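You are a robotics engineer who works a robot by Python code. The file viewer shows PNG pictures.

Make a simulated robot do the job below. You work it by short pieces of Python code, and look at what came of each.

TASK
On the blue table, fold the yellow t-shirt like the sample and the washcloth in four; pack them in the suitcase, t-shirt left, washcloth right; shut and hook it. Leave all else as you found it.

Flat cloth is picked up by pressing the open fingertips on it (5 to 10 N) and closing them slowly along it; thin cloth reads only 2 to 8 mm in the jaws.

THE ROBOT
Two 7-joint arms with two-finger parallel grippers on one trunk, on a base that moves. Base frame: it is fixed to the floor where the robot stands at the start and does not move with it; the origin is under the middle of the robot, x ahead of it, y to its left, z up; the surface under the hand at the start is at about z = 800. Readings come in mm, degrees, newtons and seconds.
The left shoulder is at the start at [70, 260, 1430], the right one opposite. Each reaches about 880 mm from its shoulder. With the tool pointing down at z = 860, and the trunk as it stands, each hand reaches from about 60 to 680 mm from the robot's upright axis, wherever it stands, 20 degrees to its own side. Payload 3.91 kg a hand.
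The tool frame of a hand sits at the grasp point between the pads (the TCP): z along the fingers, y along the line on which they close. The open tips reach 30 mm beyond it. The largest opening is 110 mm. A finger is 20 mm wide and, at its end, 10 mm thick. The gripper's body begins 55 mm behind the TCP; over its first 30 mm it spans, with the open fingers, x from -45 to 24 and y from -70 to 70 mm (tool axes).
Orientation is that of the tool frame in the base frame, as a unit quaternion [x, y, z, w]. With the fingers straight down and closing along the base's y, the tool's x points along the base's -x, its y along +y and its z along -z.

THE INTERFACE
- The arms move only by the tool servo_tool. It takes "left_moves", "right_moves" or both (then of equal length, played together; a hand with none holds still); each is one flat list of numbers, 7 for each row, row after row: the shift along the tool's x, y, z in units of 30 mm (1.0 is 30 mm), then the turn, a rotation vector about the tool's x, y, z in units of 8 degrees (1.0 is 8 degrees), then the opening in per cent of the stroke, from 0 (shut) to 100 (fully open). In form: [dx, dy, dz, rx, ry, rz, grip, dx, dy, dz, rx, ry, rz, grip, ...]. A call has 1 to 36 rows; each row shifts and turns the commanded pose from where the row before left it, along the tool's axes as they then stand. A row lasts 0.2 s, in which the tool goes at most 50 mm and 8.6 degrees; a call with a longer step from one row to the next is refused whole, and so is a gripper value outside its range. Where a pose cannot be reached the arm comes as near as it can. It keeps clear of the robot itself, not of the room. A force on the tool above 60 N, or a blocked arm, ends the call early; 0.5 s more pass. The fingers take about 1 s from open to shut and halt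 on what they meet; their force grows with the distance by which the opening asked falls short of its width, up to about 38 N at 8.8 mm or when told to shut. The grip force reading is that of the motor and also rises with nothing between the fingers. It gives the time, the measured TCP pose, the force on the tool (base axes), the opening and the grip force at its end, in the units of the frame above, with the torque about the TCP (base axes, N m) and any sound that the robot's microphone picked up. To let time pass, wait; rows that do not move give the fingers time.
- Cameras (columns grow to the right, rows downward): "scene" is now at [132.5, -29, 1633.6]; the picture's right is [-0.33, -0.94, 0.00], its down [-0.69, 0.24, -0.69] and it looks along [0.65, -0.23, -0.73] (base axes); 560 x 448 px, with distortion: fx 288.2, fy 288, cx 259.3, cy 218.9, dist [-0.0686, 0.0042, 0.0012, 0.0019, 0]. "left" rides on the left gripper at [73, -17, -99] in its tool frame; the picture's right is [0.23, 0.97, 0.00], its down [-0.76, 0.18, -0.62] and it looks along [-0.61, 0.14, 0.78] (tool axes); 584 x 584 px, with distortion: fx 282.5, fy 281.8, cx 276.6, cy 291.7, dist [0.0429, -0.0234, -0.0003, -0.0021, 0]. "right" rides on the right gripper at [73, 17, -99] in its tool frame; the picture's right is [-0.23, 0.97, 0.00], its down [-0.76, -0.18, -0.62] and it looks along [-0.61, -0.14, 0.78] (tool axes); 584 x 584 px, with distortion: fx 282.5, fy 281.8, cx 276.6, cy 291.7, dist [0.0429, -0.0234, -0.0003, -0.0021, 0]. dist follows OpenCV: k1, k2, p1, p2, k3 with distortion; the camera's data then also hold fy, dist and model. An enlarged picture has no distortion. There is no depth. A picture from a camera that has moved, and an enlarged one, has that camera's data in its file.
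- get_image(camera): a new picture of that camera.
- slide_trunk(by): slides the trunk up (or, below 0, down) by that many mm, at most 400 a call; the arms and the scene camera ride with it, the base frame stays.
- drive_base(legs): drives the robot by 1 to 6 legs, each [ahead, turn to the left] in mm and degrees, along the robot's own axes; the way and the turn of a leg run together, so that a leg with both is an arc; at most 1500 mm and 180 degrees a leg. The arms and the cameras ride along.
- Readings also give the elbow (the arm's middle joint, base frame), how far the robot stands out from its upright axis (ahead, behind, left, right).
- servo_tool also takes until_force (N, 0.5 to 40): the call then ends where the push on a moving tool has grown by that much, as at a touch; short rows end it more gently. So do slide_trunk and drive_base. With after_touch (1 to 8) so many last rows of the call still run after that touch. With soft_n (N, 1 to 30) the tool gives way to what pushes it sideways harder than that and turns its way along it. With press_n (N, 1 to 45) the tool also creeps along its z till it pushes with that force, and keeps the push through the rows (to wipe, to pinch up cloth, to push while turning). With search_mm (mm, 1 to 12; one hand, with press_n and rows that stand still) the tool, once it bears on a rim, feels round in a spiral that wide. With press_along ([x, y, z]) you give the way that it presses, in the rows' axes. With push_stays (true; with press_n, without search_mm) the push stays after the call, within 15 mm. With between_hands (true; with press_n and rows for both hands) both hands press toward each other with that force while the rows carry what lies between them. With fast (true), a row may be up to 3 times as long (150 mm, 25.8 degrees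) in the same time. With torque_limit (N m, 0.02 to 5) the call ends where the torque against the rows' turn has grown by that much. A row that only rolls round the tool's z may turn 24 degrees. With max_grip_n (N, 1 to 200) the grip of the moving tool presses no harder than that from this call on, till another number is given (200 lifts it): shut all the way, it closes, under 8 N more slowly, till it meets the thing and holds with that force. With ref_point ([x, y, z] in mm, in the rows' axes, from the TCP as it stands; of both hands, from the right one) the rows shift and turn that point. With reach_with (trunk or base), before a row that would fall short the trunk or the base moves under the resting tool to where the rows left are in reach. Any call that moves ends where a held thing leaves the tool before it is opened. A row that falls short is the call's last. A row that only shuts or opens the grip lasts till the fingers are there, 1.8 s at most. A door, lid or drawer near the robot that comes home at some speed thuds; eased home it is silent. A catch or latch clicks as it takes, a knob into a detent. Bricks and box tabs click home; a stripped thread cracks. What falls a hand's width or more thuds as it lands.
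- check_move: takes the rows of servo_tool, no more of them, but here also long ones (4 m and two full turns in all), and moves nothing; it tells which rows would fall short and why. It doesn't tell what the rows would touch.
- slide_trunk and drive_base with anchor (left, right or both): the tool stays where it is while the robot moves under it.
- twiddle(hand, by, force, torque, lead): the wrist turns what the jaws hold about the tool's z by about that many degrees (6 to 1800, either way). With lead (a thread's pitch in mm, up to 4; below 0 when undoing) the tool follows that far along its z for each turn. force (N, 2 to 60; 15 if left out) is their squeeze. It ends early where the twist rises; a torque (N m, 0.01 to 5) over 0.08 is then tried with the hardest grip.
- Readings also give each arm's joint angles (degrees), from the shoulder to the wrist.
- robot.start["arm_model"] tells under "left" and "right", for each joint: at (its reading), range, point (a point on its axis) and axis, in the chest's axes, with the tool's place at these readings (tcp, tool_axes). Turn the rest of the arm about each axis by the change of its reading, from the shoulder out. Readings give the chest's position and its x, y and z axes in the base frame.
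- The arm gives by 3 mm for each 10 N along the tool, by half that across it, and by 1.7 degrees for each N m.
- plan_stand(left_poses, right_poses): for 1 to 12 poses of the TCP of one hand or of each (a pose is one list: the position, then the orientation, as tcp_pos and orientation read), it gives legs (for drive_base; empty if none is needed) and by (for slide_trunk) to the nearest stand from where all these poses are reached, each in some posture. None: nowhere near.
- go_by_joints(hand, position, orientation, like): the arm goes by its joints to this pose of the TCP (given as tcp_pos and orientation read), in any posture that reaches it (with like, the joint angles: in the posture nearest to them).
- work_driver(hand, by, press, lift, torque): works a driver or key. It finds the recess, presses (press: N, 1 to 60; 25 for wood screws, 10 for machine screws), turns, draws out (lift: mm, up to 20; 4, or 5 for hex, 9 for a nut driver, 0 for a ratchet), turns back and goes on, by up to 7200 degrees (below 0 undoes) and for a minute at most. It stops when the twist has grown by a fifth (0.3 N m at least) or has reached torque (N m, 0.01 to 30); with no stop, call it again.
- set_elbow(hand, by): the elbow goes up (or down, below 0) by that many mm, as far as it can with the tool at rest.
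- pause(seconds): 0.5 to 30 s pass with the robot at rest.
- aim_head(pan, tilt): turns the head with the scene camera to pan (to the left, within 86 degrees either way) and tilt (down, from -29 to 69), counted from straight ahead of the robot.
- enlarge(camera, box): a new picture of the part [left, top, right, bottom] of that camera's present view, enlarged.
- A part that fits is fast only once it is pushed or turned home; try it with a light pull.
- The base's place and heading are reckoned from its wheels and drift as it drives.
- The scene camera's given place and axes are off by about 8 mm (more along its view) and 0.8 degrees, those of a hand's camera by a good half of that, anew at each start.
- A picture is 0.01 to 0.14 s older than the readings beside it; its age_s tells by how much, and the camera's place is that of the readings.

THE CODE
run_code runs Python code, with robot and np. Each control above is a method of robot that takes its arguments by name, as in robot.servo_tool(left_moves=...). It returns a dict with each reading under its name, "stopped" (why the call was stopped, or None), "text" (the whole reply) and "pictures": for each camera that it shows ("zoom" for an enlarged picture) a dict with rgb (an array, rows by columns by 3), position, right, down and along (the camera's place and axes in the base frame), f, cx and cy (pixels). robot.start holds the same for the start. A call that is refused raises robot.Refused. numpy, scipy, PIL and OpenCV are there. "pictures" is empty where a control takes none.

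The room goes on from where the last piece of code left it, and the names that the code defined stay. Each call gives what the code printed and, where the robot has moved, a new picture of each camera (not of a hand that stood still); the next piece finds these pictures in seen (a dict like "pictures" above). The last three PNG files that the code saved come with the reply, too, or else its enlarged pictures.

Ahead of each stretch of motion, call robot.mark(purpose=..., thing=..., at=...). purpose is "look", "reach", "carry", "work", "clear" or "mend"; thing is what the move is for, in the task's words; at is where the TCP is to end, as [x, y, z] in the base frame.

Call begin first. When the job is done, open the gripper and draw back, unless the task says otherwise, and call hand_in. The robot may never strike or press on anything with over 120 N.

Request:
begin()

```text
The code runs in /workdir/runs/start0.
time_s: 0.0
left_tcp_pos: [443.2, 112.8, 972.7]
left_orientation: [-0.001, 1.0, 0.0, 0.0]
left_wrist_force: [0.0, 0.0, 0.0]
left_moment: [0.0, 0.0, 0.0]
left_finger_gap: 110.0
left_grip_force: 0.2
left_joint angles: [11.0, -3.4, -22.7, 102.5, 2.8, -114.0, 20.4]
left_elbow: [170.0, 226.0, 1065.0]
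right_tcp_pos: [551.0, -296.2, 912.8]
right_orientation: [0.0, 1.0, 0.0, 0.0]
right_wrist_force: [0.0, 0.0, 0.0]
right_moment: [0.0, 0.0, 0.0]
right_finger_gap: 110.0
right_grip_force: 0.1
right_joint angles: [22.1, 1.6, 4.1, 75.7, -0.5, -97.9, -3.9]
right_elbow: [241.0, -273.0, 1091.0]
trunk travel left (down, up): [-940.0, 0.0]
robot x, y, heading: [-2.4, -1.7, -0.2]
stands out: [600.0, 280.0, 320.0, 370.0]
chest position: [0.2, -0.1, 1429.9]
chest axes: [[1.0, 0.0, -0.0001], [0.0, 1.0, 0.0001], [0.0001, -0.0001, 1.0]]
head pan, tilt: [-19.4, 46.6]
at 0 s; pictures: scene, right, left
```

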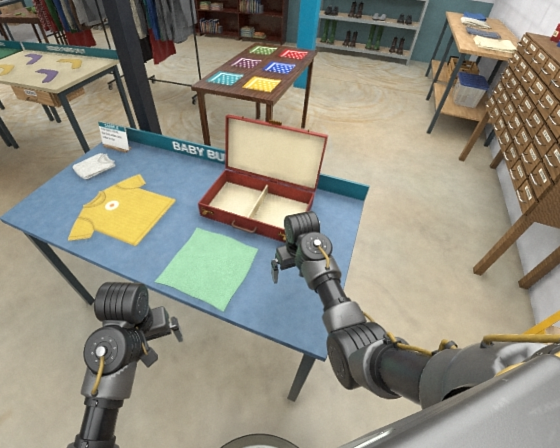

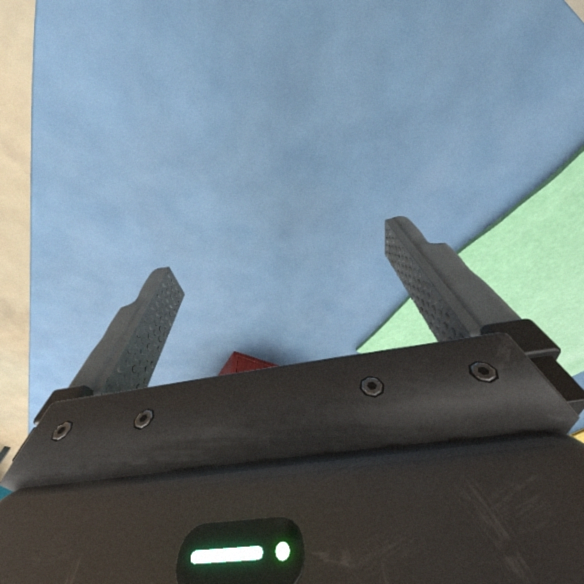

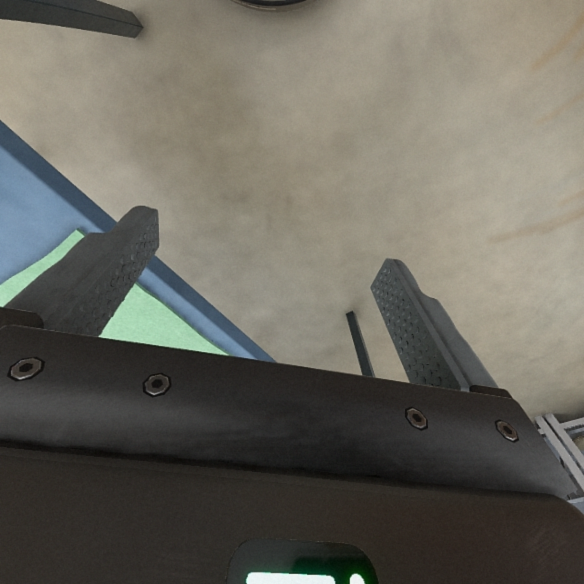

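```python
import numpy as np, cv2
from PIL import Image
print(robot.start.keys())
for k,v in robot.start['pictures']['scene'].items():
    if k!='rgb': print(k,v)
print(robot.start['arm_model'])
def zoom(cam,box,name):
    r=robot.enlarge(camera=cam,box=box)
    p=r['pictures']['zoom']
    Image.fromarray(p['rgb']).save(name+'.png')
    return p
z1=zoom('scene',[55,115,155,195],'z1')
z2=zoom('scene',[55,160,185,264],'z2')
z3=zoom('scene',[180,105,350,250],'z3')
print({k:v for k,v in z1.items() if k!='rgb'}, z1['rgb'].shape)
```

```text
dict_keys(['stopped', 'text', 'time_s', 'left_tcp_pos', 'left_orientation', 'left_wrist_force', 'left_moment', 'left_finger_gap', 'left_grip_force', 'left_joint angles', 'left_elbow', 'right_tcp_pos', 'right_orientation', 'right_wrist_force', 'right_moment', 'right_finger_gap', 'right_grip_force', 'right_joint angles', 'right_elbow', 'trunk travel left (down, up)', 'robot x, y, heading', 'stands out', 'chest position', 'chest axes', 'head pan, tilt', 'pictures', 'arm_model'])
position [ 132.5  -29.  1633.6]
right [-0.332  -0.9433  0.    ]
down [-0.685   0.2411 -0.6875]
along [ 0.6485 -0.2282 -0.7262]
f 288.2
cx 259.3
cy 218.9
fy 288.0
dist [-0.0686  0.0042  0.0012  0.0019  0.    ]
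model radial
age_s 0.126
{'left': {'at': [11.04, -3.38, -22.66, 102.49, 2.79, -114.03, 20.39], 'range': [[-66.0, 170.0], [-23.0, 147.0], [-147.0, 147.0], [2.0, 144.0], [-84.0, 84.0], [-115.0, 115.0], [-172.0, 172.0]], 'point': [[69.8, 187.9, 0.1], [69.8, 260.2, 0.1], [91.5, 253.5, -111.2], [170.1, 226.0, -364.5], [376.6, 137.4, -298.5], [443.0, 112.8, -267.0], [443.0, 112.8, -322.0]], 'axis': [[0.0, -1.0, 0.0001], [0.9815, 0.0, 0.1916], [-0.1912, 0.0591, 0.9798], [-0.3886, -0.9212, -0.0203], [-0.3816, 0.1408, 0.9135], [-0.3473, -0.9378, -0.0005], [0.0003, -0.0006, 1.0]], 'slides': [False, False, False, False, False, False, False], 'tcp': [442.9, 112.9, -457.0], 'tool_axes': [[-1.0, -0.0012, 0.0003], [-0.0012, 1.0, 0.0006], [-0.0003, 0.0006, -1.0]]}, 'right': {'at': [22.09, 1.59, 4.11, 75.75, -0.52, -97.88, -3.91], 'range': [[-66.0, 170.0], [-23.0, 147.0], [-147.0, 147.0], [2.0, 144.0], [-84.0, 84.0], [-115.0, 115.0], [-172.0, 172.0]], 'point': [[69.8, -187.7, 0.1], [69.8, -260.1, 0.1], [112.5, -263.2, -105.0], [240.7, -272.8, -338.7], [474.1, -290.8, -337.5], [550.8, -296.1, -326.8], [550.8, -296.1, -381.8]], 'axis': [[0.0, -1.0, 0.0001], [-0.9266, 0.0, -0.3762], [0.376, -0.0279, -0.9262], [-0.0769, -0.997, -0.0012], [0.1371, -0.0094, -0.9905], [-0.068, -0.9977, 0.0], [0.0004, -0.0001, -1.0]], 'slides': [False, False, False, False, False, False, False], 'tcp': [550.8, -296.1, -516.8], 'tool_axes': [[-1.0, -0.0002, -0.0004], [-0.0002, 1.0, -0.0001], [0.0004, -0.0001, -1.0]]}}
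{'position': array([ 132.5,  -29. , 1633.6]), 'right': array([-0.332 , -0.9433,  0.    ]), 'down': array([-0.685 ,  0.2411, -0.6875]), 'along': array([ 0.6485, -0.2282, -0.7262]), 'f': 1468.7, 'cx': 1097.9, 'cy': 564.0, 'age_s': 0.126} (445, 560, 3)
at 0 s; pictures: z1.png, z2.png, z3.png
```

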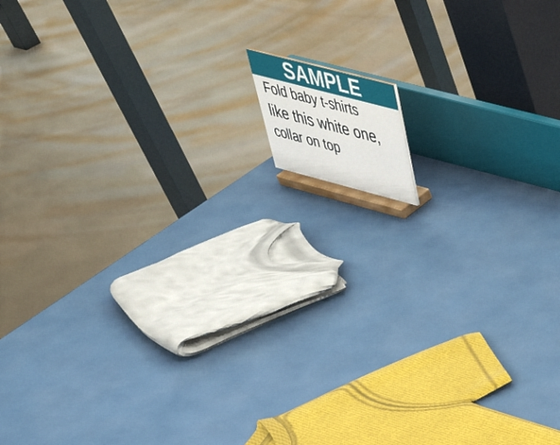

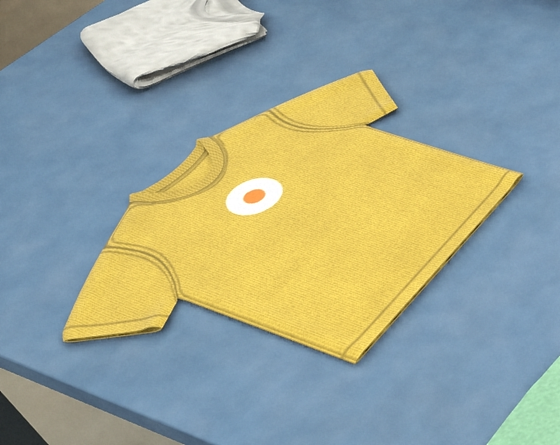

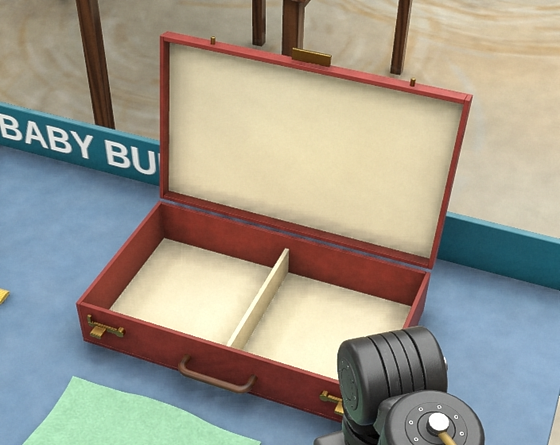

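```python
z4=zoom('scene',[68,145,120,187],'z4')
z5=zoom('scene',[192,190,242,230],'z5')
z6=zoom('scene',[220,105,335,160],'z6')
```

```text
at 0 s; pictures: z4.png, z5.png, z6.png
```

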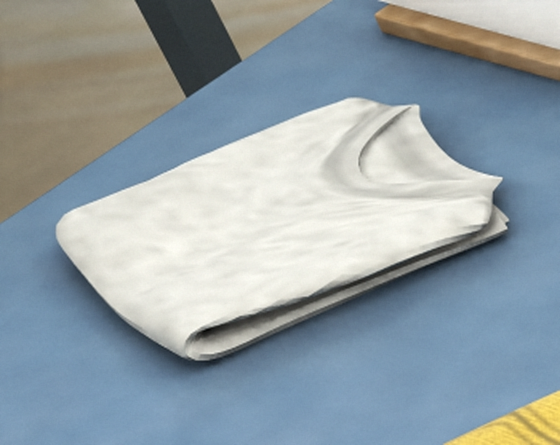

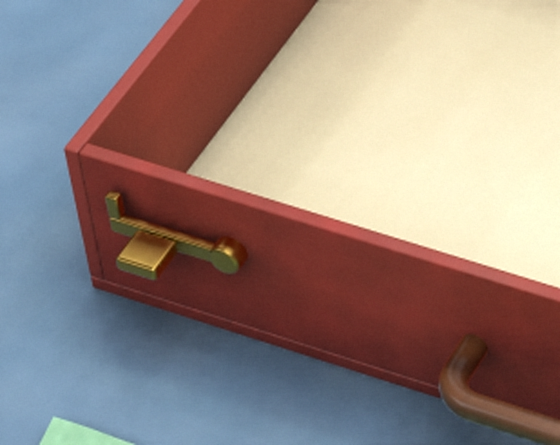

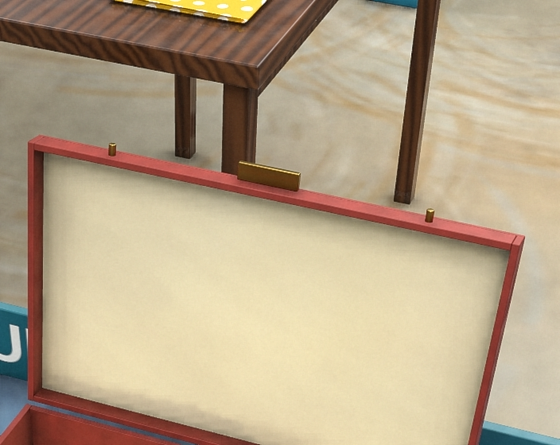

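```python
from scipy.spatial.transform import Rotation as Rot
np.set_printoptions(precision=1,suppress=True,linewidth=150)
def ray(p,u,v):
    fy=p.get('fy',p['f'])
    if p.get('dist') is not None:
        K=np.array([[p['f'],0,p['cx']],[0,fy,p['cy']],[0,0,1.]])
        x,y=cv2.undistortPoints(np.array([[[u,v]]],float),K,np.array(p['dist'],float))[0,0]
    else:
        x,y=(u-p['cx'])/p['f'],(v-p['cy'])/fy
    d=x*np.array(p['right'])+y*np.array(p['down'])+np.array(p['along'])
    return np.array(p['position'],float),d/np.linalg.norm(d)
def onz(p,u,v,z=800):
    o,d=ray(p,u,v); return o+d*(z-o[2])/d[2]
def proj(p,P):
    P=np.asarray(P,float); D=P-np.array(p['position'])
    x=D@np.array(p['right']); y=D@np.array(p['down']); z=D@np.array(p['along'])
    x=x/z;y=y/z
    if p.get('dist') is not None:
        k1,k2,p1,p2,k3=p['dist']; r2=x*x+y*y; s=1+k1*r2+k2*r2**2+k3*r2**3
        x,y=x*s+2*p1*x*y+p2*(r2+2*x*x), y*s+p1*(r2+2*y*y)+2*p2*x*y
    return np.stack([p['cx']+p['f']*x,p['cy']+p.get('fy',p['f'])*y],-1)
def tri(obs):
    A=np.zeros((3,3));b=np.zeros(3)
    rs=[ray(*o) for o in obs]
    for o,d in rs:
        M=np.eye(3)-np.outer(d,d);A+=M;b+=M@o
    X=np.linalg.solve(A,b)
    return X,[float(np.linalg.norm(np.cross(X-o,d))) for o,d in rs]
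def ortho(p,xr,yr,z=800,s=1.0,name=None,grid=50):
    # picture: up=+x, left=+y
    xs=np.arange(xr[1],xr[0],-1/s); ys=np.arange(yr[1],yr[0],-1/s)
    X,Y=np.meshgrid(xs,ys,indexing='ij')
    uv=proj(p,np.stack([X,Y,np.full_like(X,z)],-1)).astype(np.float32)
    im=cv2.remap(np.ascontiguousarray(p['rgb']),uv[...,0],uv[...,1],cv2.INTER_CUBIC)
    if grid:
        ov=im.copy()
        for x in np.arange(np.ceil(xr[0]/grid)*grid,xr[1],grid):
            r=int(round((xr[1]-x)*s)); cv2.line(ov,(0,r),(im.shape[1],r),(0,0,0),1)
        for y in np.arange(np.ceil(yr[0]/grid)*grid,yr[1],grid):
            c=int(round((yr[1]-y)*s)); cv2.line(ov,(c,0),(c,im.shape[0]),(0,0,0),1)
        im=cv2.addWeighted(im,0.8,ov,0.2,0)
        for x in np.arange(np.ceil(xr[0]/grid)*grid,xr[1],grid):
            r=int(round((xr[1]-x)*s)); cv2.putText(im,str(int(x)),(2,r-2),0,0.38,(255,0,0),1)
        for y in np.arange(np.ceil(yr[0]/grid)*grid,yr[1],grid):
            c=int(round((yr[1]-y)*s)); cv2.putText(im,str(int(y)),(c+2,12),0,0.38,(255,0,0),1)
    if name: Image.fromarray(im).save(name+'.png')
    return im
s0=robot.start['pictures']['scene']
zz=robot.enlarge(camera='scene',box=[0,100,380,380])['pictures']['zoom']
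ortho(zz,(350,1250),(-500,900),s=0.9,name='o1')
for n,(u,v) in dict(neckL=(129,196),neckR=(210,137),shL=(108,240),shR=(270,109),slL1=(63,341),slL2=(162,330),apL=(178,298),hemL=(356,363),hemR=(522,174),apR=(366,125),slR2=(398,108),slR1=(372,69)).items():
    print(n,onz(z2,u,v,802))
for n,(u,v) in dict(a=(58,228),b=(192,360),c=(510,222),d=(355,98),e=(415,104),f=(502,177)).items():
    print(n,onz(z4,u,v,812))
```

```text
neckL [1202.7  397.   802. ]
neckR [1274.3  320.9  802. ]
shL [1140.8  411.9  802. ]
shR [1303.   259.2  802. ]
slL1 [1013.4  439.5  802. ]
slL2 [997.3 354.3 802. ]
apL [1034.9  342.3  802. ]
hemL [897.2 186.4 802. ]
hemR [1101.5    8.8  802. ]
apR [1238.8  159.5  802. ]
slR2 [1257.3  124.1  802. ]
slR1 [1340.4  147.4  802. ]
a [1510.7  466.8  812. ]
b [1377.4  397.4  812. ]
c [1442.5  258.1  812. ]
d [1583.2  333.6  812. ]
e [1567.1  304.2  812. ]
f [1483.9  261.8  812. ]
at 0 s; pictures: o1.png
```

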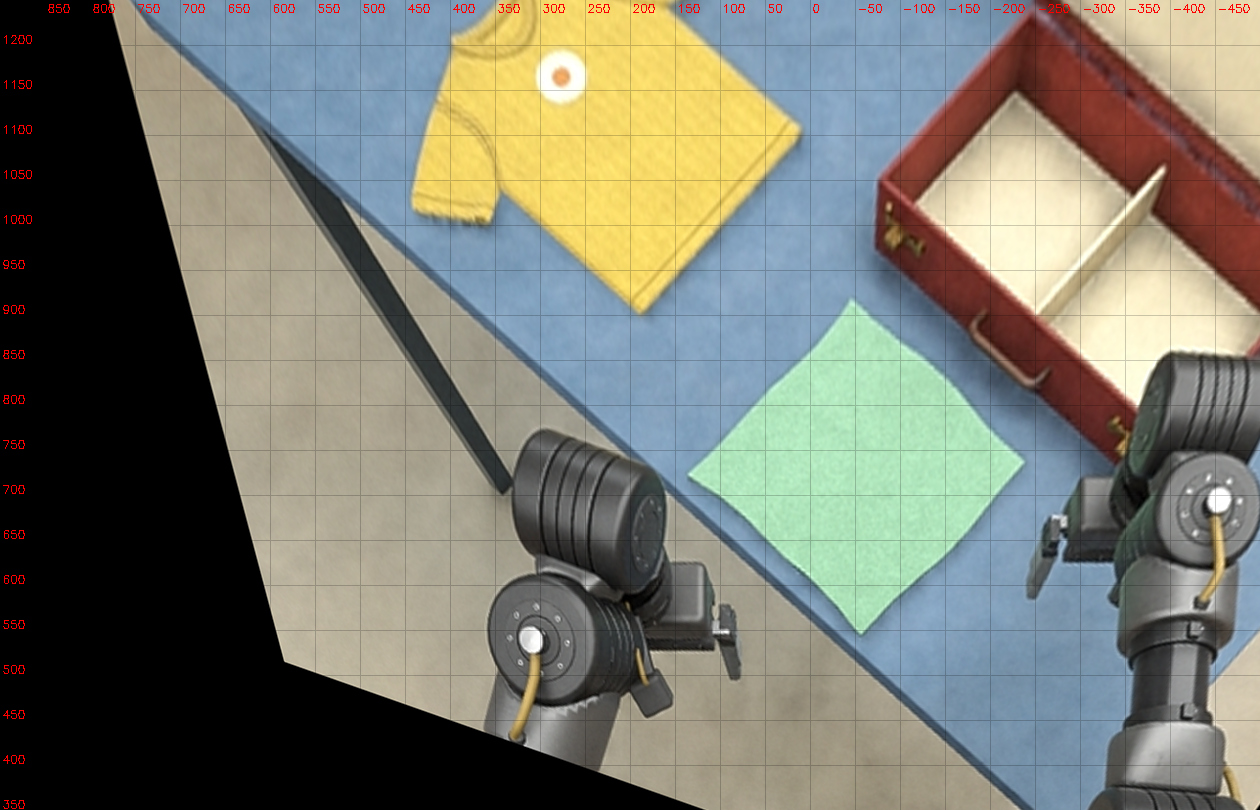

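```python
im=ortho(zz,(100,1900),(-1000,900),s=0.6,name='o1',grid=100)
Image.fromarray(zz['rgb']).resize((1120,int(zz['rgb'].shape[0]*2)),Image.LANCZOS).save('zz.png')
print(zz['rgb'].shape)
```

```text
(445, 560, 3)
at 0 s; pictures: o1.png, zz.png
```

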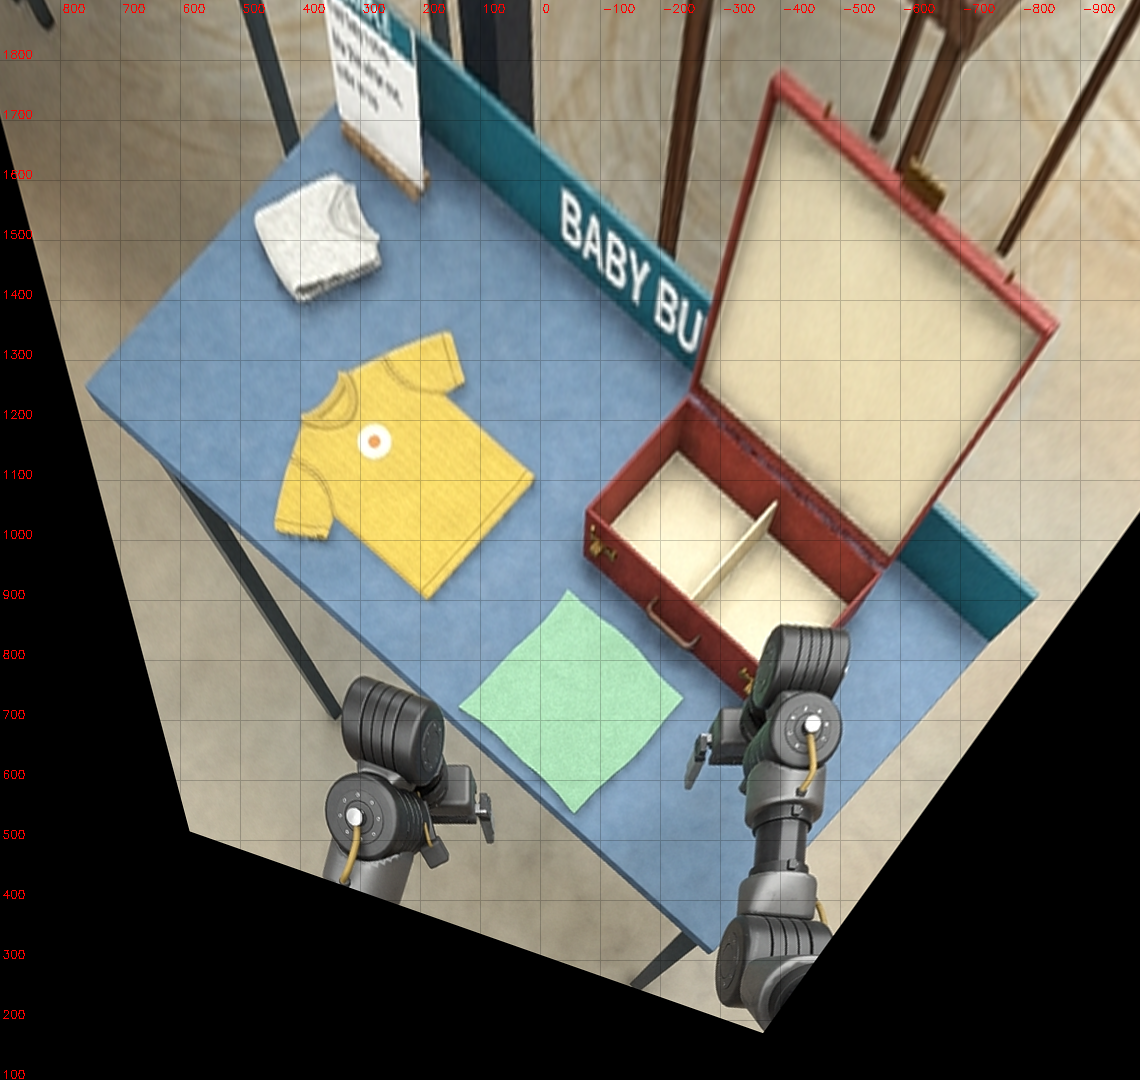

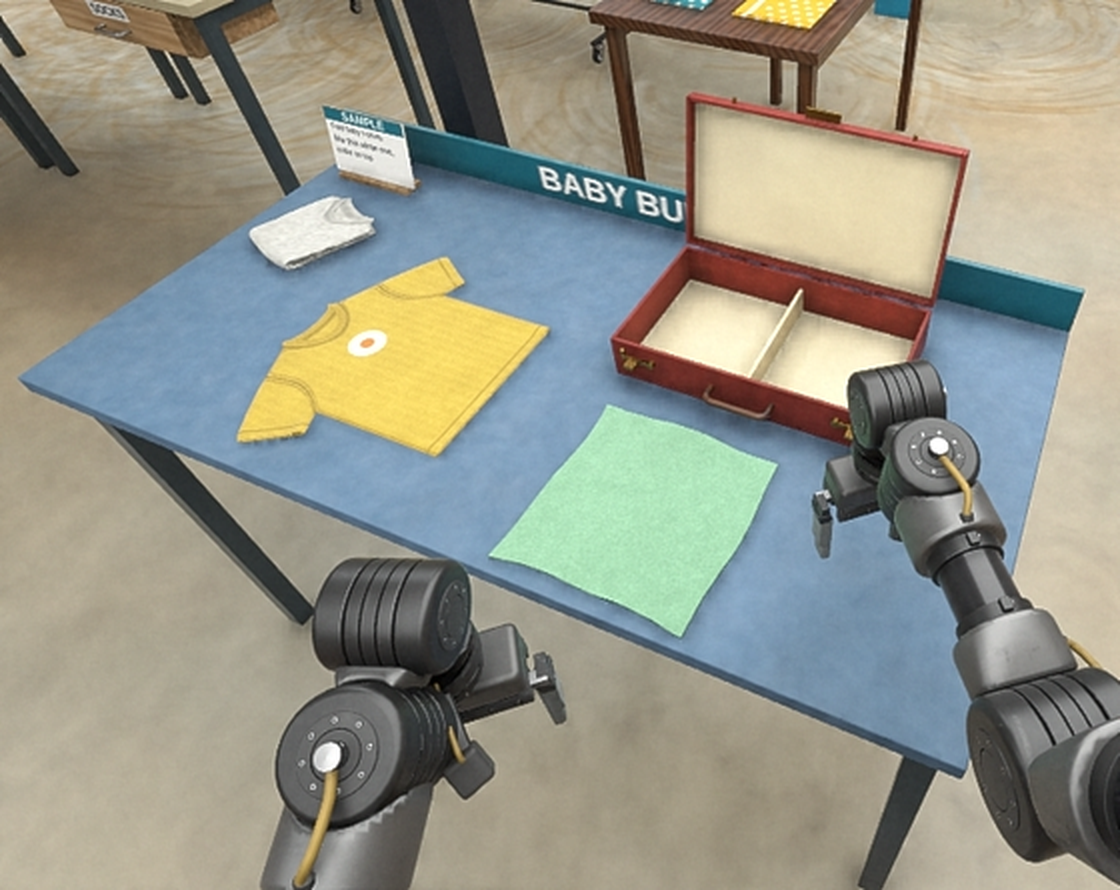

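```python
TH=np.radians(-41.5); TO=np.array([333.,-287,0])
def setframe(th,o):
    global TH,TO,EU,EV,RT
    TH=th;TO=np.array(o,float)
    EU=np.array([np.cos(TH),np.sin(TH),0]);EV=np.array([-np.sin(TH),np.cos(TH),0]);RT=np.stack([EU,EV,[0,0,1.]],1)
setframe(TH,TO)
def W(p): return TO+np.asarray(p,float)@RT.T
def T(P): return (np.asarray(P,float)-TO)@RT
def Rtool(yaw=0,tilt=0,tdir=0):
    # table-frame yaw (deg); tilt: fingers lean toward table direction tdir
    R0=Rot.from_euler('z',yaw,degrees=True)*Rot.from_quat([0,1,0,0])
    a=np.radians(tdir); ax=np.array([np.sin(a),-np.cos(a),0])
    return Rot.from_matrix(RT)*Rot.from_rotvec(ax*np.radians(tilt))*R0
def pose(p,**k): return list(map(float,W(p)))+list(map(float,Rtool(**k).as_quat()))
for U in (400,467,520,580,640):
    try:
        r=robot.plan_stand(left_poses=[pose([U,990,830]),pose([40,990,830])],right_poses=[pose([U-80,740,830]),pose([110,740,830])])
        print(U,r['text'])
    except Exception as e: print(U,e)
L0=robot.start['pictures']['left']
print(tri([(s0,255,434),(L0,272,11)]))
print({k:v for k,v in L0.items() if k!='rgb'})
zb=zoom('scene',[180,360,290,448],'zb')
```

```text
400 legs: [[0.0, 16.7], [783.0, 0.0], [0.0, -46.7]]
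by: -100.0
467 legs: [[0.0, 16.7], [783.0, 0.0], [0.0, -46.7]]
by: -100.0
520 legs: [[0.0, 20.0], [877.9, 0.0], [0.0, -50.0]]
by: -100.0
580 legs: [[0.0, 24.8], [1073.8, 0.0], [0.0, -84.8]]
by: -100.0
640 legs: None
by: None
(array([278.6,   1.2,  90.6]), [61.56169844811415, 61.56169844811416])
{'position': array([ 369.2,   95.4, 1071.9]), 'right': array([-0.2,  1. , -0. ]), 'down': array([0.8, 0.2, 0.6]), 'along': array([ 0.6,  0.1, -0.8]), 'f': 282.5, 'cx': 276.6, 'cy': 291.7, 'fy': 281.8, 'dist': array([ 0., -0., -0., -0.,  0.]), 'model': 'radial', 'age_s': 0.105}
at 0 s; pictures: scene, zb.png
```

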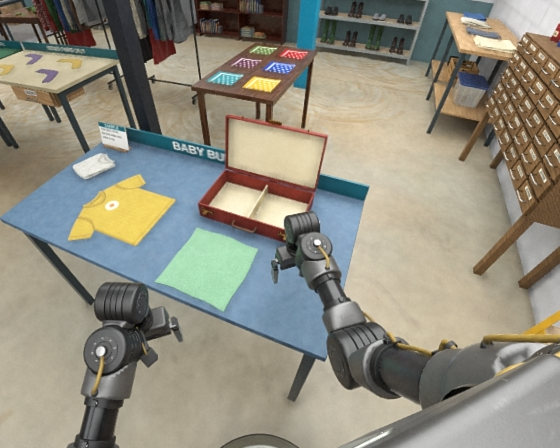

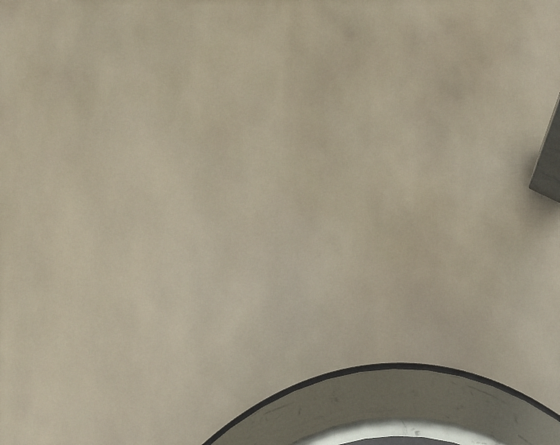

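```python
np.set_printoptions(precision=2,suppress=True,linewidth=150)
AM=robot.start['arm_model']
def fk(hand,q):
    m=AM[hand]; M=np.eye(4); pts=[]
    for i in range(7):
        p=np.array(m['point'][i]);a=np.array(m['axis'][i]);a=a/np.linalg.norm(a)
        pts.append(M[:3,:3]@p+M[:3,3])
        R=Rot.from_rotvec(a*np.radians(q[i]-m['at'][i])).as_matrix()
        J=np.eye(4);J[:3,:3]=R;J[:3,3]=p-R@p
        M=M@J
    return M[:3,:3]@np.array(m['tcp'])+M[:3,3], M[:3,:3]@np.array(m['tool_axes']).T, np.array(pts)
from scipy.optimize import least_squares
def ik(hand,p,R,q0=None,w=0.02):
    m=AM[hand]; rg=np.array(m['range']); q0=np.array(m['at'] if q0 is None else q0,float)
    q0=np.clip(q0,rg[:,0]+.6,rg[:,1]-.6)
    def f(q):
        a,B,_=fk(hand,q)
        return np.r_[a-p,Rot.from_matrix(B@R.T).as_rotvec()*300,w*(q-q0)]
    s=least_squares(f,q0,bounds=(rg[:,0]+.5,rg[:,1]-.5))
    return s.x,np.linalg.norm(s.fun[:6]),fk(hand,s.x)[2]
print(np.round(fk('left',AM['left']['at'])[2]))
robot.mark(purpose='look',thing='blue table',at=[551,-296,913])
r=robot.aim_head(pan=0,tilt=60)
print(r['text'])
```

```text
[[  70.  188.    0.]
 [  70.  260.    0.]
 [  92.  254. -111.]
 [ 170.  226. -364.]
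 [ 377.  137. -298.]
 [ 443.  113. -267.]
 [ 443.  113. -322.]]
time_s: 1.2
left_tcp_pos: [443.2, 112.8, 972.7]
left_orientation: [-0.001, 1.0, 0.0, 0.0]
left_wrist_force: [-0.1, 0.1, 0.0]
left_moment: [-0.01, -0.01, 0.0]
left_finger_gap: 110.0
left_grip_force: 0.2
left_joint angles: [11.0, -3.4, -22.7, 102.5, 2.8, -114.0, 20.4]
left_elbow: [170.0, 226.0, 1065.0]
right_tcp_pos: [551.0, -296.2, 912.8]
right_orientation: [0.0, 1.0, 0.0, 0.0]
right_wrist_force: [0.0, -0.1, 0.0]
right_moment: [0.01, 0.0, 0.0]
right_finger_gap: 110.0
right_grip_force: 0.1
right_joint angles: [22.1, 1.6, 4.1, 75.7, -0.5, -97.9, -3.9]
right_elbow: [241.0, -273.0, 1091.0]
trunk travel left (down, up): [-940.0, 0.0]
robot x, y, heading: [-2.4, -1.7, -0.2]
stands out: [600.0, 280.0, 320.0, 370.0]
chest position: [0.2, -0.1, 1429.9]
chest axes: [[1.0, 0.0, -0.0002], [0.0, 1.0, 0.0001], [0.0002, -0.0001, 1.0]]
head pan, tilt: [0.0, 60.0]
at 1 s; pictures: scene
```

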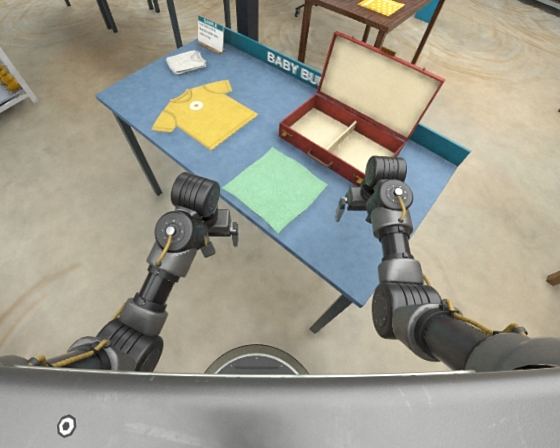

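```python
s1=seen['scene']; print({k:v for k,v in s1.items() if k!='rgb'})
for z in (1500,1400,1200,1000,800,300,200,0): print(z,onz(s1,259,374,z),onz(s1,259,345,z))
zb=zoom('scene',[190,320,330,400],'zb')
# reach test in robot frame
Rd=Rot.from_quat([0,1,0,0]).as_matrix()
for chest in (1430,1330,1280):
  for x in (200,240,300,600,650,700,730):
    q,e,pts=ik('left',np.array([x,90,830-chest]),Rd)
    print(chest,x,np.round(q),round(e,1),'elbow',np.round(pts[3]+[0,0,chest]))
```

```text
{'position': array([ 122.2,   -0.1, 1614.9]), 'right': array([-0., -1., -0.]), 'down': array([-0.87,  0.  , -0.5 ]), 'along': array([ 0.5 , -0.  , -0.87]), 'f': 288.2, 'cx': 259.3, 'cy': 218.9, 'fy': 288.0, 'dist': array([-0.07,  0.  ,  0.  ,  0.  ,  0.  ]), 'model': 'radial', 'age_s': 0.118}
1500 [ 124.72    0.07 1500.  ] [ 134.5     0.05 1500.  ]
1400 [ 126.92    0.22 1400.  ] [ 145.21    0.19 1400.  ]
1200 [ 131.31    0.53 1200.  ] [ 166.62    0.45 1200.  ]
1000 [ 135.7     0.83 1000.  ] [ 188.03    0.72 1000.  ]
800 [140.09   1.13 800.  ] [209.44   0.99 800.  ]
300 [151.06   1.88 300.  ] [262.97   1.66 300.  ]
200 [153.26   2.03 200.  ] [273.67   1.79 200.  ]
0 [157.65   2.33   0.  ] [295.09   2.06   0.  ]
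1430 200 [-11.  15. -55. 107.  12. -88.  44.] 0.0 elbow [  16.  336. 1062.]
1430 240 [-10.  11. -47. 104.   9. -89.  38.] 0.0 elbow [  24.  309. 1056.]
1430 300 [ -6.   5. -38.  98.   7. -90.  31.] 0.0 elbow [  52.  274. 1051.]
1430 600 [ 47. -13. -12.  12.  -0. -60.  18.] 0.7 elbow [ 358.  168. 1201.]
1430 650 [ 50. -13. -11.  10.   0. -58.  16.] 35.4 elbow [ 370.  172. 1214.]
1430 700 [ 51. -12.  -9.  10.   0. -57.  15.] 71.2 elbow [ 377.  177. 1223.]
1430 730 [ 52. -12.  -9.  10.   0. -56.  14.] 93.2 elbow [ 381.  180. 1228.]
1330 200 [ -14.   13.  -47.  125.   -5. -107.   54.] 0.0 elbow [  2. 322. 962.]
1330 240 [ -11.    9.  -43.  122.   -2. -108.   45.] 0.0 elbow [ 21. 301. 956.]
1330 300 [  -6.    5.  -37.  116.    1. -109.   36.] 0.0 elbow [ 58. 272. 951.]
1330 600 [ 34. -10. -15.  56.   1. -92.  17.] 0.0 elbow [ 304.  185. 1041.]
1330 650 [ 48. -12. -11.  31.  -1. -80.  17.] 0.0 elbow [ 363.  175. 1104.]
1330 700 [ 59. -13.  -8.  10.   0. -67.  15.] 27.7 elbow [ 400.  171. 1165.]
1330 730 [ 60. -13.  -7.  10.   0. -66.  14.] 50.7 elbow [ 403.  174. 1170.]
1280 200 [ -30.  -22.   -5.  133.  -61. -114.   51.] 6.5 elbow [-77. 113. 963.]
1280 240 [ -10.    9.  -44.  129.   -0. -114.   45.] 10.8 elbow [ 29. 300. 905.]
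1280 300 [  -5.    4.  -36.  123.    0. -114.   36.] 13.7 elbow [ 61. 267. 901.]
1280 600 [  35.  -10.  -15.   65.    2. -101.   17.] 0.0 elbow [305. 185. 992.]
1280 650 [ 45. -12. -12.  46.   0. -92.  16.] 0.0 elbow [ 352.  177. 1040.]
1280 700 [ 63. -13.  -7.  11.   0. -73.  15.] 10.2 elbow [ 410.  168. 1139.]
1280 730 [ 63. -13.  -6.  10.   0. -71.  14.] 33.6 elbow [ 413.  172. 1143.]
at 1 s; pictures: zb.png
```

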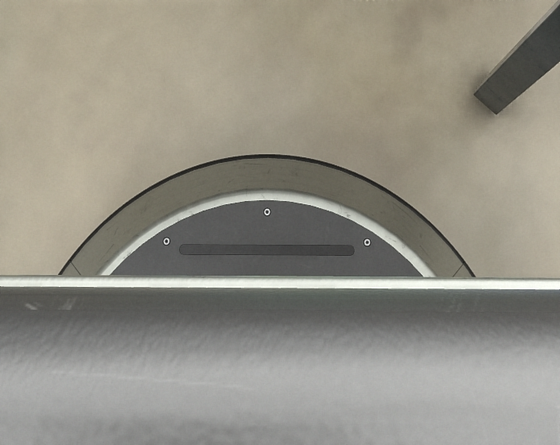

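```python
from scipy.interpolate import PchipInterpolator, CubicSpline
from scipy.spatial.transform import Slerp
ST=dict(r)
def upd(r):
    ST.update({k:v for k,v in r.items() if k!='pictures'}); return r
def cur(h): return np.array(ST[h+'_tcp_pos'],float),Rot.from_quat(ST[h+'_orientation'])
GR={'left':100.,'right':100.}
def show(r,hands=('left','right')):
    print('t',r['time_s'],'stopped:',r['stopped'])
    for h in hands:
        p=np.array(r[h+'_tcp_pos']);R=RT.T@Rot.from_quat(r[h+'_orientation']).as_matrix()
        print(h,'T',T(p),'z',R[:,2],'y',R[:,1],'F',np.array(r[h+'_wrist_force'])@RT,'gap',r[h+'_finger_gap'],'gf',r[h+'_grip_force'],'q',r[h+'_joint angles'],'elb',T(r[h+'_elbow']))
    extra=[l for l in r['text'].split('\n') if not l.startswith(('left_','right_','time_s','trunk travel','robot x','stands out','chest','head pan'))]
    print(extra, 'chest',T(r['chest position']))
def sample(wps,speed=40,turn=7,n=None,ease=True):
    # wps: {hand:[(P world,R,grip),...]} -> {hand:[(P,R,g)] rows}
    hs=list(wps); full={h:[(*cur(h),GR[h])]+list(wps[h]) for h in hs}
    K=len(full[hs[0]]); s=[0]
    for k in range(1,K):
        d=0.05
        for h in hs:
            a,b=full[h][k-1],full[h][k]
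            d=max(d,np.linalg.norm(np.array(b[0])-a[0])/speed,np.degrees((a[1].inv()*b[1]).magnitude())/turn)
        s.append(s[-1]+d)
    s=np.array(s)
    N=n or int(np.ceil(s[-1]+(1.5 if ease else 0)))
    while True:
        if ease and N>=4:
            v=np.ones(N);v[0]=v[-1]=0.4;v[1]=v[-2]=0.8
        else: v=np.ones(N)
        ts=np.cumsum(v)/v.sum()*s[-1]; ts[-1]=s[-1]
        out={};ok=True
        for h in hs:
            P=PchipInterpolator(s,np.array([w[0] for w in full[h]]))(ts)
            Rs=Slerp(s,Rot.concatenate([w[1] for w in full[h]]))(ts)
            g=np.interp(ts,s,[w[2] for w in full[h]])
            out[h]=[(P[i],Rs[i],g[i]) for i in range(N)]
            a=np.array(torows(h,out[h])).reshape(-1,7)
            if (np.linalg.norm(a[:,:3],axis=1)*30).max()>49 or (np.linalg.norm(a[:,3:6],axis=1)*8).max()>8.5: ok=False
        if ok: return out
        N+=1
def torows(h,seq):
    p,R=cur(h); rows=[]
    for P,Q,g in seq:
        rows+=list(R.inv().apply(np.array(P)-p)/30)+list(np.degrees((R.inv()*Q).as_rotvec())/8)+[float(np.clip(g,0,100))]
        p,R=np.array(P),Q
    return [float(x) for x in rows]
def play(seqs,check=False,quiet=False,**kw):
    args={h+'_moves':torows(h,s) for h,s in seqs.items()}
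    if check:
        r=robot.check_move(**args); print(len(list(seqs.values())[0]),'rows:',r['text']); return r
    r=upd(robot.servo_tool(**args,**kw))
    for h,s in seqs.items(): GR[h]=s[-1][2]
    if not quiet: show(r,list(seqs))
    return r
def go(left=None,right=None,speed=40,turn=7,n=None,ease=True,hold=0,check=False,**kw):
    w={h:x for h,x in (('left',left),('right',right)) if x}
    sq=sample(w,speed,turn,n,ease)
    for h in sq: sq[h]=sq[h]+[sq[h][-1]]*hold
    return play(sq,check,**kw)
Rr=Rot.from_euler('y',-15,degrees=True)*Rot.from_quat([0,1,0,0])
print(Rr.apply([0,0,1]))
lw=[(np.array([450,340,1020.]),Rr,100)]; rw=[(np.array([430,-330,1020.]),Rr,100)]
c=go(lw,rw,check=True)
```

```text
[ 0.26  0.   -0.97]
8 rows: left hand would fall short: row 2, 3, 4, 5, 6, 7, 8 (row 2: the arm would meet the robot's body; short by 7.0 mm and 0.0 degrees; another posture of the arm reaches the last pose; with reach_with the robot looks for a place from which the rows are in reach)
right hand would fall short: row 3, 4, 5, 6, 7, 8 (row 3: the arm would meet the robot's body; short by 8.0 mm and 1.0 degrees; another posture of the arm reaches the last pose; with reach_with the robot looks for a place from which the rows are in reach)
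at 1 s; pictures: scene
```

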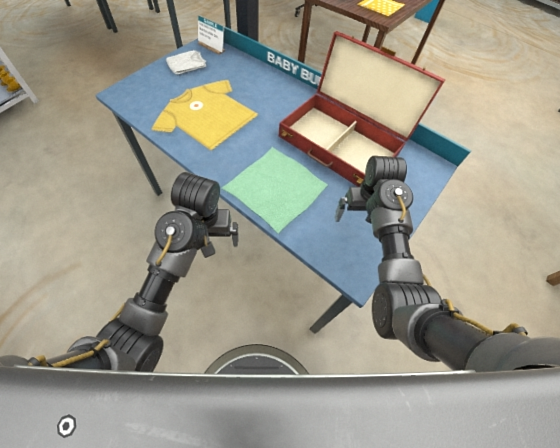

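```python
def RR(tilt=0,yaw=0): return Rot.from_euler('y',-tilt,degrees=True)*Rot.from_euler('z',yaw,degrees=True)*Rot.from_quat([0,1,0,0])
for tl,x,y,z in [(0,450,340,973),(0,500,340,1000),(15,450,340,973),(15,520,340,1020),(30,520,340,1020),(0,450,340,900)]:
    print(tl,x,y,z); go([(np.array([x,y,z*1.]),RR(tl),100)],[(np.array([x,-y,z*1.]),RR(tl),100)],check=True)
```

```text
0 450 340 973
8 rows: left hand would fall short: row 2, 3, 4, 5, 6, 7, 8 (row 2: the arm would meet the robot's body; short by 9.0 mm and 0.0 degrees; another posture of the arm reaches the last pose; with reach_with the robot looks for a place from which the rows are in reach)
right hand would fall short: row 4, 5, 6, 7, 8 (row 4: the arm would meet the robot's body; short by 18.0 mm and 0.0 degrees; another posture of the arm reaches the last pose; with reach_with the robot looks for a place from which the rows are in reach)
0 500 340 1000
8 rows: left hand would fall short: row 2, 3, 4, 5, 6, 7, 8 (row 2: the arm would meet the robot's body; short by 17.0 mm and 0.0 degrees; another posture of the arm reaches the last pose; with reach_with the robot looks for a place from which the rows are in reach)
right hand would fall short: row 4, 5, 6, 7, 8 (row 4: the arm would meet the robot's body; short by 17.0 mm and 0.0 degrees; another posture of the arm reaches the last pose; with reach_with the robot looks for a place from which the rows are in reach)
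15 450 340 973
8 rows: left hand would fall short: row 3, 4, 5, 6, 7, 8 (row 3: the arm would meet the robot's body; short by 22.0 mm and 1.0 degrees; another posture of the arm reaches the last pose; with reach_with the robot looks for a place from which the rows are in reach)
15 520 340 1020
8 rows: left hand would fall short: row 3, 4, 5, 6, 7, 8 (row 3: the arm would meet the robot's body; short by 38.0 mm and 2.0 degrees; another posture of the arm reaches the last pose; with reach_with the robot looks for a place from which the rows are in reach)
right hand would fall short: row 5, 6, 7, 8 (row 5: the arm would meet the robot's body; short by 19.0 mm and 2.0 degrees; another posture of the arm reaches the last pose; with reach_with the robot looks for a place from which the rows are in reach)
30 520 340 1020
8 rows: every row is in reach
0 450 340 900
8 rows: left hand would fall short: row 3, 4, 5, 6, 7, 8 (row 3: the arm would meet the robot's body; short by 23.0 mm and 0.0 degrees; another posture of the arm reaches the last pose; with reach_with the robot looks for a place from which the rows are in reach)
at 1 s; pictures: scene
```

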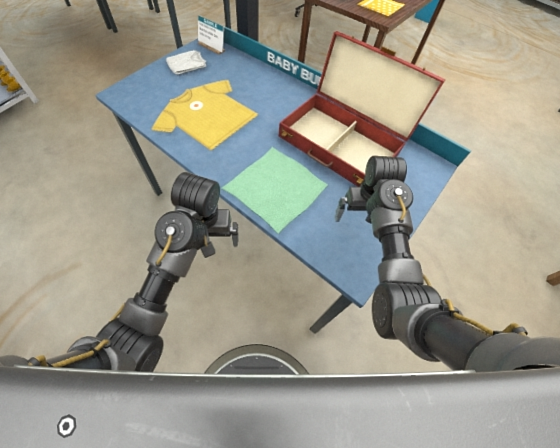

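```python
def chk(l=None,r=None):
    a={}
    if l: a['left_moves']=torows('left',l)
    if r: a['right_moves']=torows('right',r)
    try: print(robot.check_move(**a)['text'])
    except Exception as e: print('ERR',e)
dz=90
def Lp(x,y,z,t=0,yaw=-90): return (np.array([x,y,z+dz*1.]),RR(t,yaw),100)
def Rp(x,y,z,t=0,yaw=90): return (np.array([x,y,z+dz*1.]),RR(t,yaw),100)
for tl,x,y,z in [(0,470,340,900),(15,470,340,930),(25,470,340,930)]:
    print(tl,x,y,z); go([Lp(x,y,z,tl)],[Rp(x,-y,z,tl)],check=True)
l=[Lp(470,340,930,20),Lp(640,105,880),Lp(640,105,830),Lp(640,105,1000,20),Lp(640,105,1280,55),Lp(560,105,1170,45),Lp(355,105,960,10),Lp(420,105,930,-5),Lp(485,105,840,-10)]
r_=[Rp(470,-340,930,20),Rp(555,-135,880),Rp(555,-135,830),Rp(620,-135,920,20),Rp(640,-135,1200,55),Rp(560,-135,1090,45),Rp(355,-135,880,10),Rp(380,-135,870,-5),Rp(405,-135,840,-10)]
chk(l,r_)
```

```text
0 470 340 900
15 rows: left hand would fall short: row 1, 2, 3, 4, 5, 6, 7, 8, 9, 10, 11, 12, 13, 14, 15 (row 1: the arm would meet the robot's body; short by 5.0 mm and 2.0 degrees; another posture of the arm reaches the last pose; with reach_with the robot looks for a place from which the rows are in reach)
right hand would fall short: row 14 (row 14: joint 6 at its end (1 is at the shoulder); short by 6.0 mm and 4.0 degrees; another posture of the arm reaches the last pose; with reach_with the robot looks for a place from which the rows are in reach)
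15 470 340 930
15 rows: left hand would fall short: row 1, 2, 3, 4, 5, 6, 7, 8, 9, 10, 11, 12, 13, 14, 15 (row 1: the arm would meet the robot's body; short by 4.0 mm and 2.0 degrees; another posture of the arm reaches the last pose; with reach_with the robot looks for a place from which the rows are in reach)
25 470 340 930
15 rows: left hand would fall short: row 1, 2, 3, 4, 5, 6, 7, 8, 9, 10, 11, 12, 13, 14, 15 (row 1: the arm would meet the robot's body; short by 4.0 mm and 2.0 degrees; another posture of the arm reaches the last pose; with reach_with the robot looks for a place from which the rows are in reach)
left hand would fall short: row 1, 2, 3, 4, 5, 6, 7, 8, 9 (row 1: the arm would meet the robot's body; short by 231.0 mm and 90.0 degrees; another posture of the arm reaches the last pose; with reach_with the robot looks for a place from which the rows are in reach)
right hand would fall short: row 8, 9 (row 8: joint 6 at its end (1 is at the shoulder); short by 7.0 mm and 4.0 degrees; another posture of the arm reaches the last pose; with reach_with the robot looks for a place from which the rows are in reach)
at 1 s; pictures: scene
```

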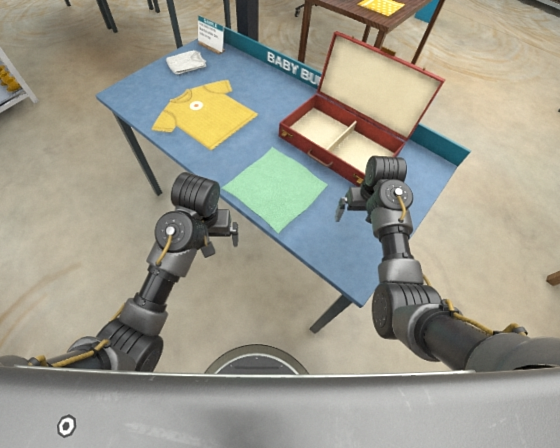

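```python
dz=0
lw=[(np.array([480,150,985.]),RR(24,0),100),(np.array([490,350,1000.]),RR(20,-90),45)]
rw=[(np.array([540,-305,945.]),RR(8,20),90),(np.array([460,-350,1000.]),RR(20,90),45)]
go(lw,rw,check=True)
dz=70
l=[lw[0],lw[1],Lp(640,105,880),Lp(640,105,830),Lp(640,105,1000,20),Lp(640,105,1280,55),Lp(560,105,1170,45),Lp(355,105,960,10),Lp(420,105,930,0),Lp(485,105,840,0)]
r_=[rw[0],rw[1],Rp(555,-135,880),Rp(555,-135,830),Rp(620,-135,920,20),Rp(640,-135,1200,55),Rp(560,-135,1090,45),Rp(355,-135,880,10),Rp(380,-135,870,0),Rp(405,-135,840,0)]
chk(l,r_)
```

```text
18 rows: every row is in reach
left hand would fall short: row 8, 9 (row 8: joint 6 at its end (1 is at the shoulder); short by 244.0 mm and 29.0 degrees; another posture of the arm reaches the last pose; with reach_with the robot looks for a place from which the rows are in reach)
at 1 s; pictures: scene
```

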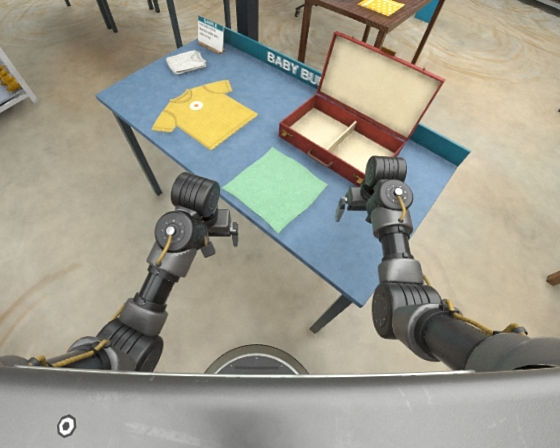

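```python
robot.mark(purpose='reach',thing='yellow t-shirt',at=[490,350,1000])
r=go(lw,rw)
robot.mark(purpose='reach',thing='yellow t-shirt',at=[float(v) for v in W([290,1200,1000])])
r=upd(robot.drive_base(legs=[[0,48.7],[615,0],[383,-90]]))
show(r); print(r['robot x, y, heading'], T([*r['robot x, y, heading'][:2],0]))
```

```text
t 6.0 stopped: None
left T [-303.92  581.36 1000.1 ] z [ 0.26  0.23 -0.94] y [0.7  0.62 0.34] F [-0.08 -0.21  0.6 ] gap 48.6 gf 0.0 q [12.4, -9.9, 32.2, 110.5, -26.5, -99.6, -97.2] elb [-447.57  268.95 1069.  ]
right T [136.48  36.5  999.9 ] z [ 0.26  0.23 -0.94] y [-0.7  -0.62 -0.35] F [ 0.34 -0.23 -0.2 ] gap 51.1 gf 0.1 q [6.5, -8.9, 26.7, 116.2, -10.0, -100.1, -108.3] elb [-191.59  -74.71 1060.  ]
["left joints allow a turn about the tool's z of: [10.0, -310.0]", "right joints allow a turn about the tool's z of: [310.0, -30.0]"] chest [-439.37   -5.79 1430.3 ]
t 16.6 stopped: None
left T [ 299.62 1173.82 1000.4 ] z [ 0.34 -0.   -0.94] y [ 0.94 -0.01  0.34] F [-0.31 -0.41  0.3 ] gap 48.6 gf 0.1 q [11.4, -8.6, 29.2, 110.8, -20.5, -99.6, -100.0] elb [ -21.07 1045.51 1066.  ]
right T [262.64 474.17 999.9 ] z [ 0.34 -0.01 -0.94] y [-0.94  0.01 -0.34] F [ 0.12 -0.29 -0.1 ] gap 51.1 gf 0.0 q [6.6, -8.8, 26.7, 116.3, -10.0, -100.3, -108.2] elb [ -55.38  611.93 1059.  ]
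['cut short: leg 3'] chest [-193.61  828.23 1429.5 ]
[735.4, 463.2, -41.9] [-195.72  828.5     0.  ]
at 17 s; pictures: scene, right, left
```

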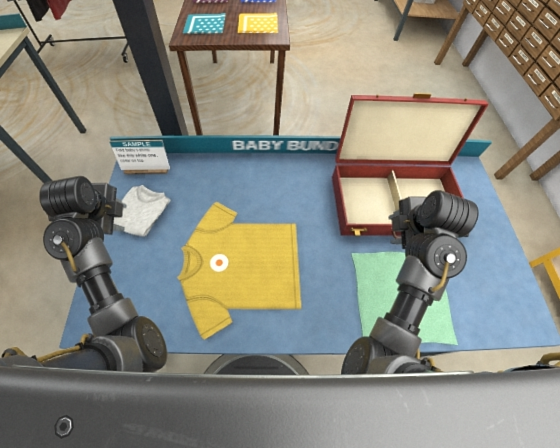

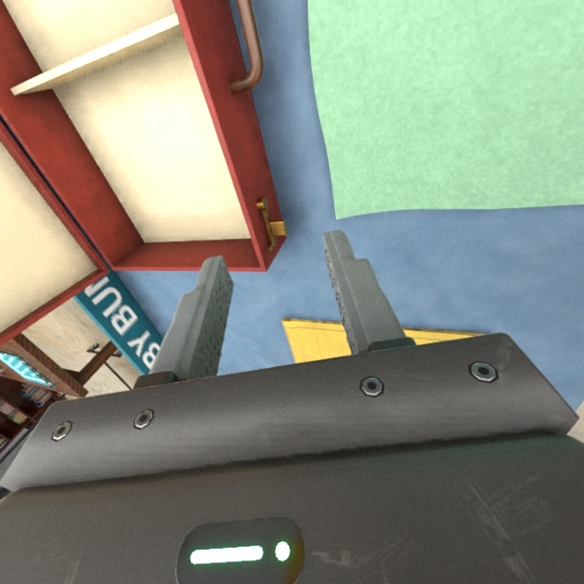

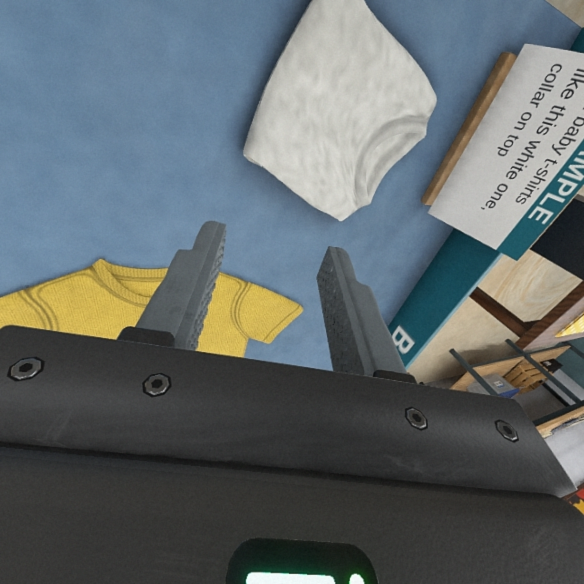

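```python
print(r['text'])
s2=seen['scene'];L2=seen['left'];R2=seen['right']
def orthoT(p,ur,vr,z=800,s=1.0,name=None,grid=50,src=None):
    xs=np.arange(ur[1],ur[0],-1/s); ys=np.arange(vr[1],vr[0],-1/s)
    X,Y=np.meshgrid(xs,ys,indexing='ij')
    uv=proj(p,W(np.stack([X,Y,np.full_like(X,z)],-1))).astype(np.float32)
    im=cv2.remap(np.ascontiguousarray(p['rgb']),uv[...,0],uv[...,1],cv2.INTER_CUBIC)
    if grid:
        ov=im.copy()
        gx=np.arange(np.ceil(ur[0]/grid)*grid,ur[1],grid);gy=np.arange(np.ceil(vr[0]/grid)*grid,vr[1],grid)
        for x in gx:
            r=int(round((ur[1]-x)*s)); cv2.line(ov,(0,r),(im.shape[1],r),(0,0,0),1)
        for y in gy:
            c=int(round((vr[1]-y)*s)); cv2.line(ov,(c,0),(c,im.shape[0]),(0,0,0),1)
        im=cv2.addWeighted(im,0.8,ov,0.2,0)
        for x in gx:
            r=int(round((ur[1]-x)*s)); cv2.putText(im,str(int(x)),(2,r-2),0,0.42,(255,0,0),1)
        for y in gy:
            c=int(round((vr[1]-y)*s)); cv2.putText(im,str(int(y)),(c+2,12),0,0.42,(255,0,0),1)
    if name: Image.fromarray(im).save(name+'.png')
    return im
def zp(cam,box): return robot.enlarge(camera=cam,box=[int(b) for b in box])['pictures']['zoom']
zs=zoom('left',[225,0,465,240],'zs')
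zc=zoom('scene',[165,230,245,294],'zc')
zsh=zp('scene',[140,190,340,350]); _=orthoT(zsh,(-20,520),(680,1140),z=803,s=1.8,name='o2')
```

```text
time_s: 16.6
left_tcp_pos: [1335.2, 393.6, 1000.4]
left_orientation: [0.9, 0.4, 0.071, 0.158]
left_wrist_force: [-0.5, -0.1, 0.3]
left_moment: [0.02, -0.05, 0.01]
left_finger_gap: 48.6
left_grip_force: 0.1
left_joint angles: [11.4, -8.6, 29.2, 110.8, -20.5, -99.6, -100.0]
left_elbow: [1010.0, 510.0, 1066.0]
right_tcp_pos: [843.9, -105.9, 999.9]
right_orientation: [-0.401, 0.899, -0.16, 0.069]
right_wrist_force: [-0.1, -0.3, -0.1]
right_moment: [0.0, -0.03, 0.01]
right_finger_gap: 51.1
right_grip_force: 0.0
right_joint angles: [6.6, -8.8, 26.7, 116.3, -10.0, -100.3, -108.2]
right_elbow: [697.0, 208.0, 1059.0]
trunk travel left (down, up): [-940.0, 0.0]
robot x, y, heading: [735.4, 463.2, -41.9]
stands out: [530.0, 280.0, 450.0, 450.0]
chest position: [736.8, 461.6, 1429.5]
chest axes: [[0.7428, -0.6696, -0.0004], [0.6696, 0.7428, 0.0004], [0.0, -0.0005, 1.0]]
head pan, tilt: [0.0, 60.0]
cut short: leg 3
at 17 s; pictures: zs.png, zc.png, o2.png
```

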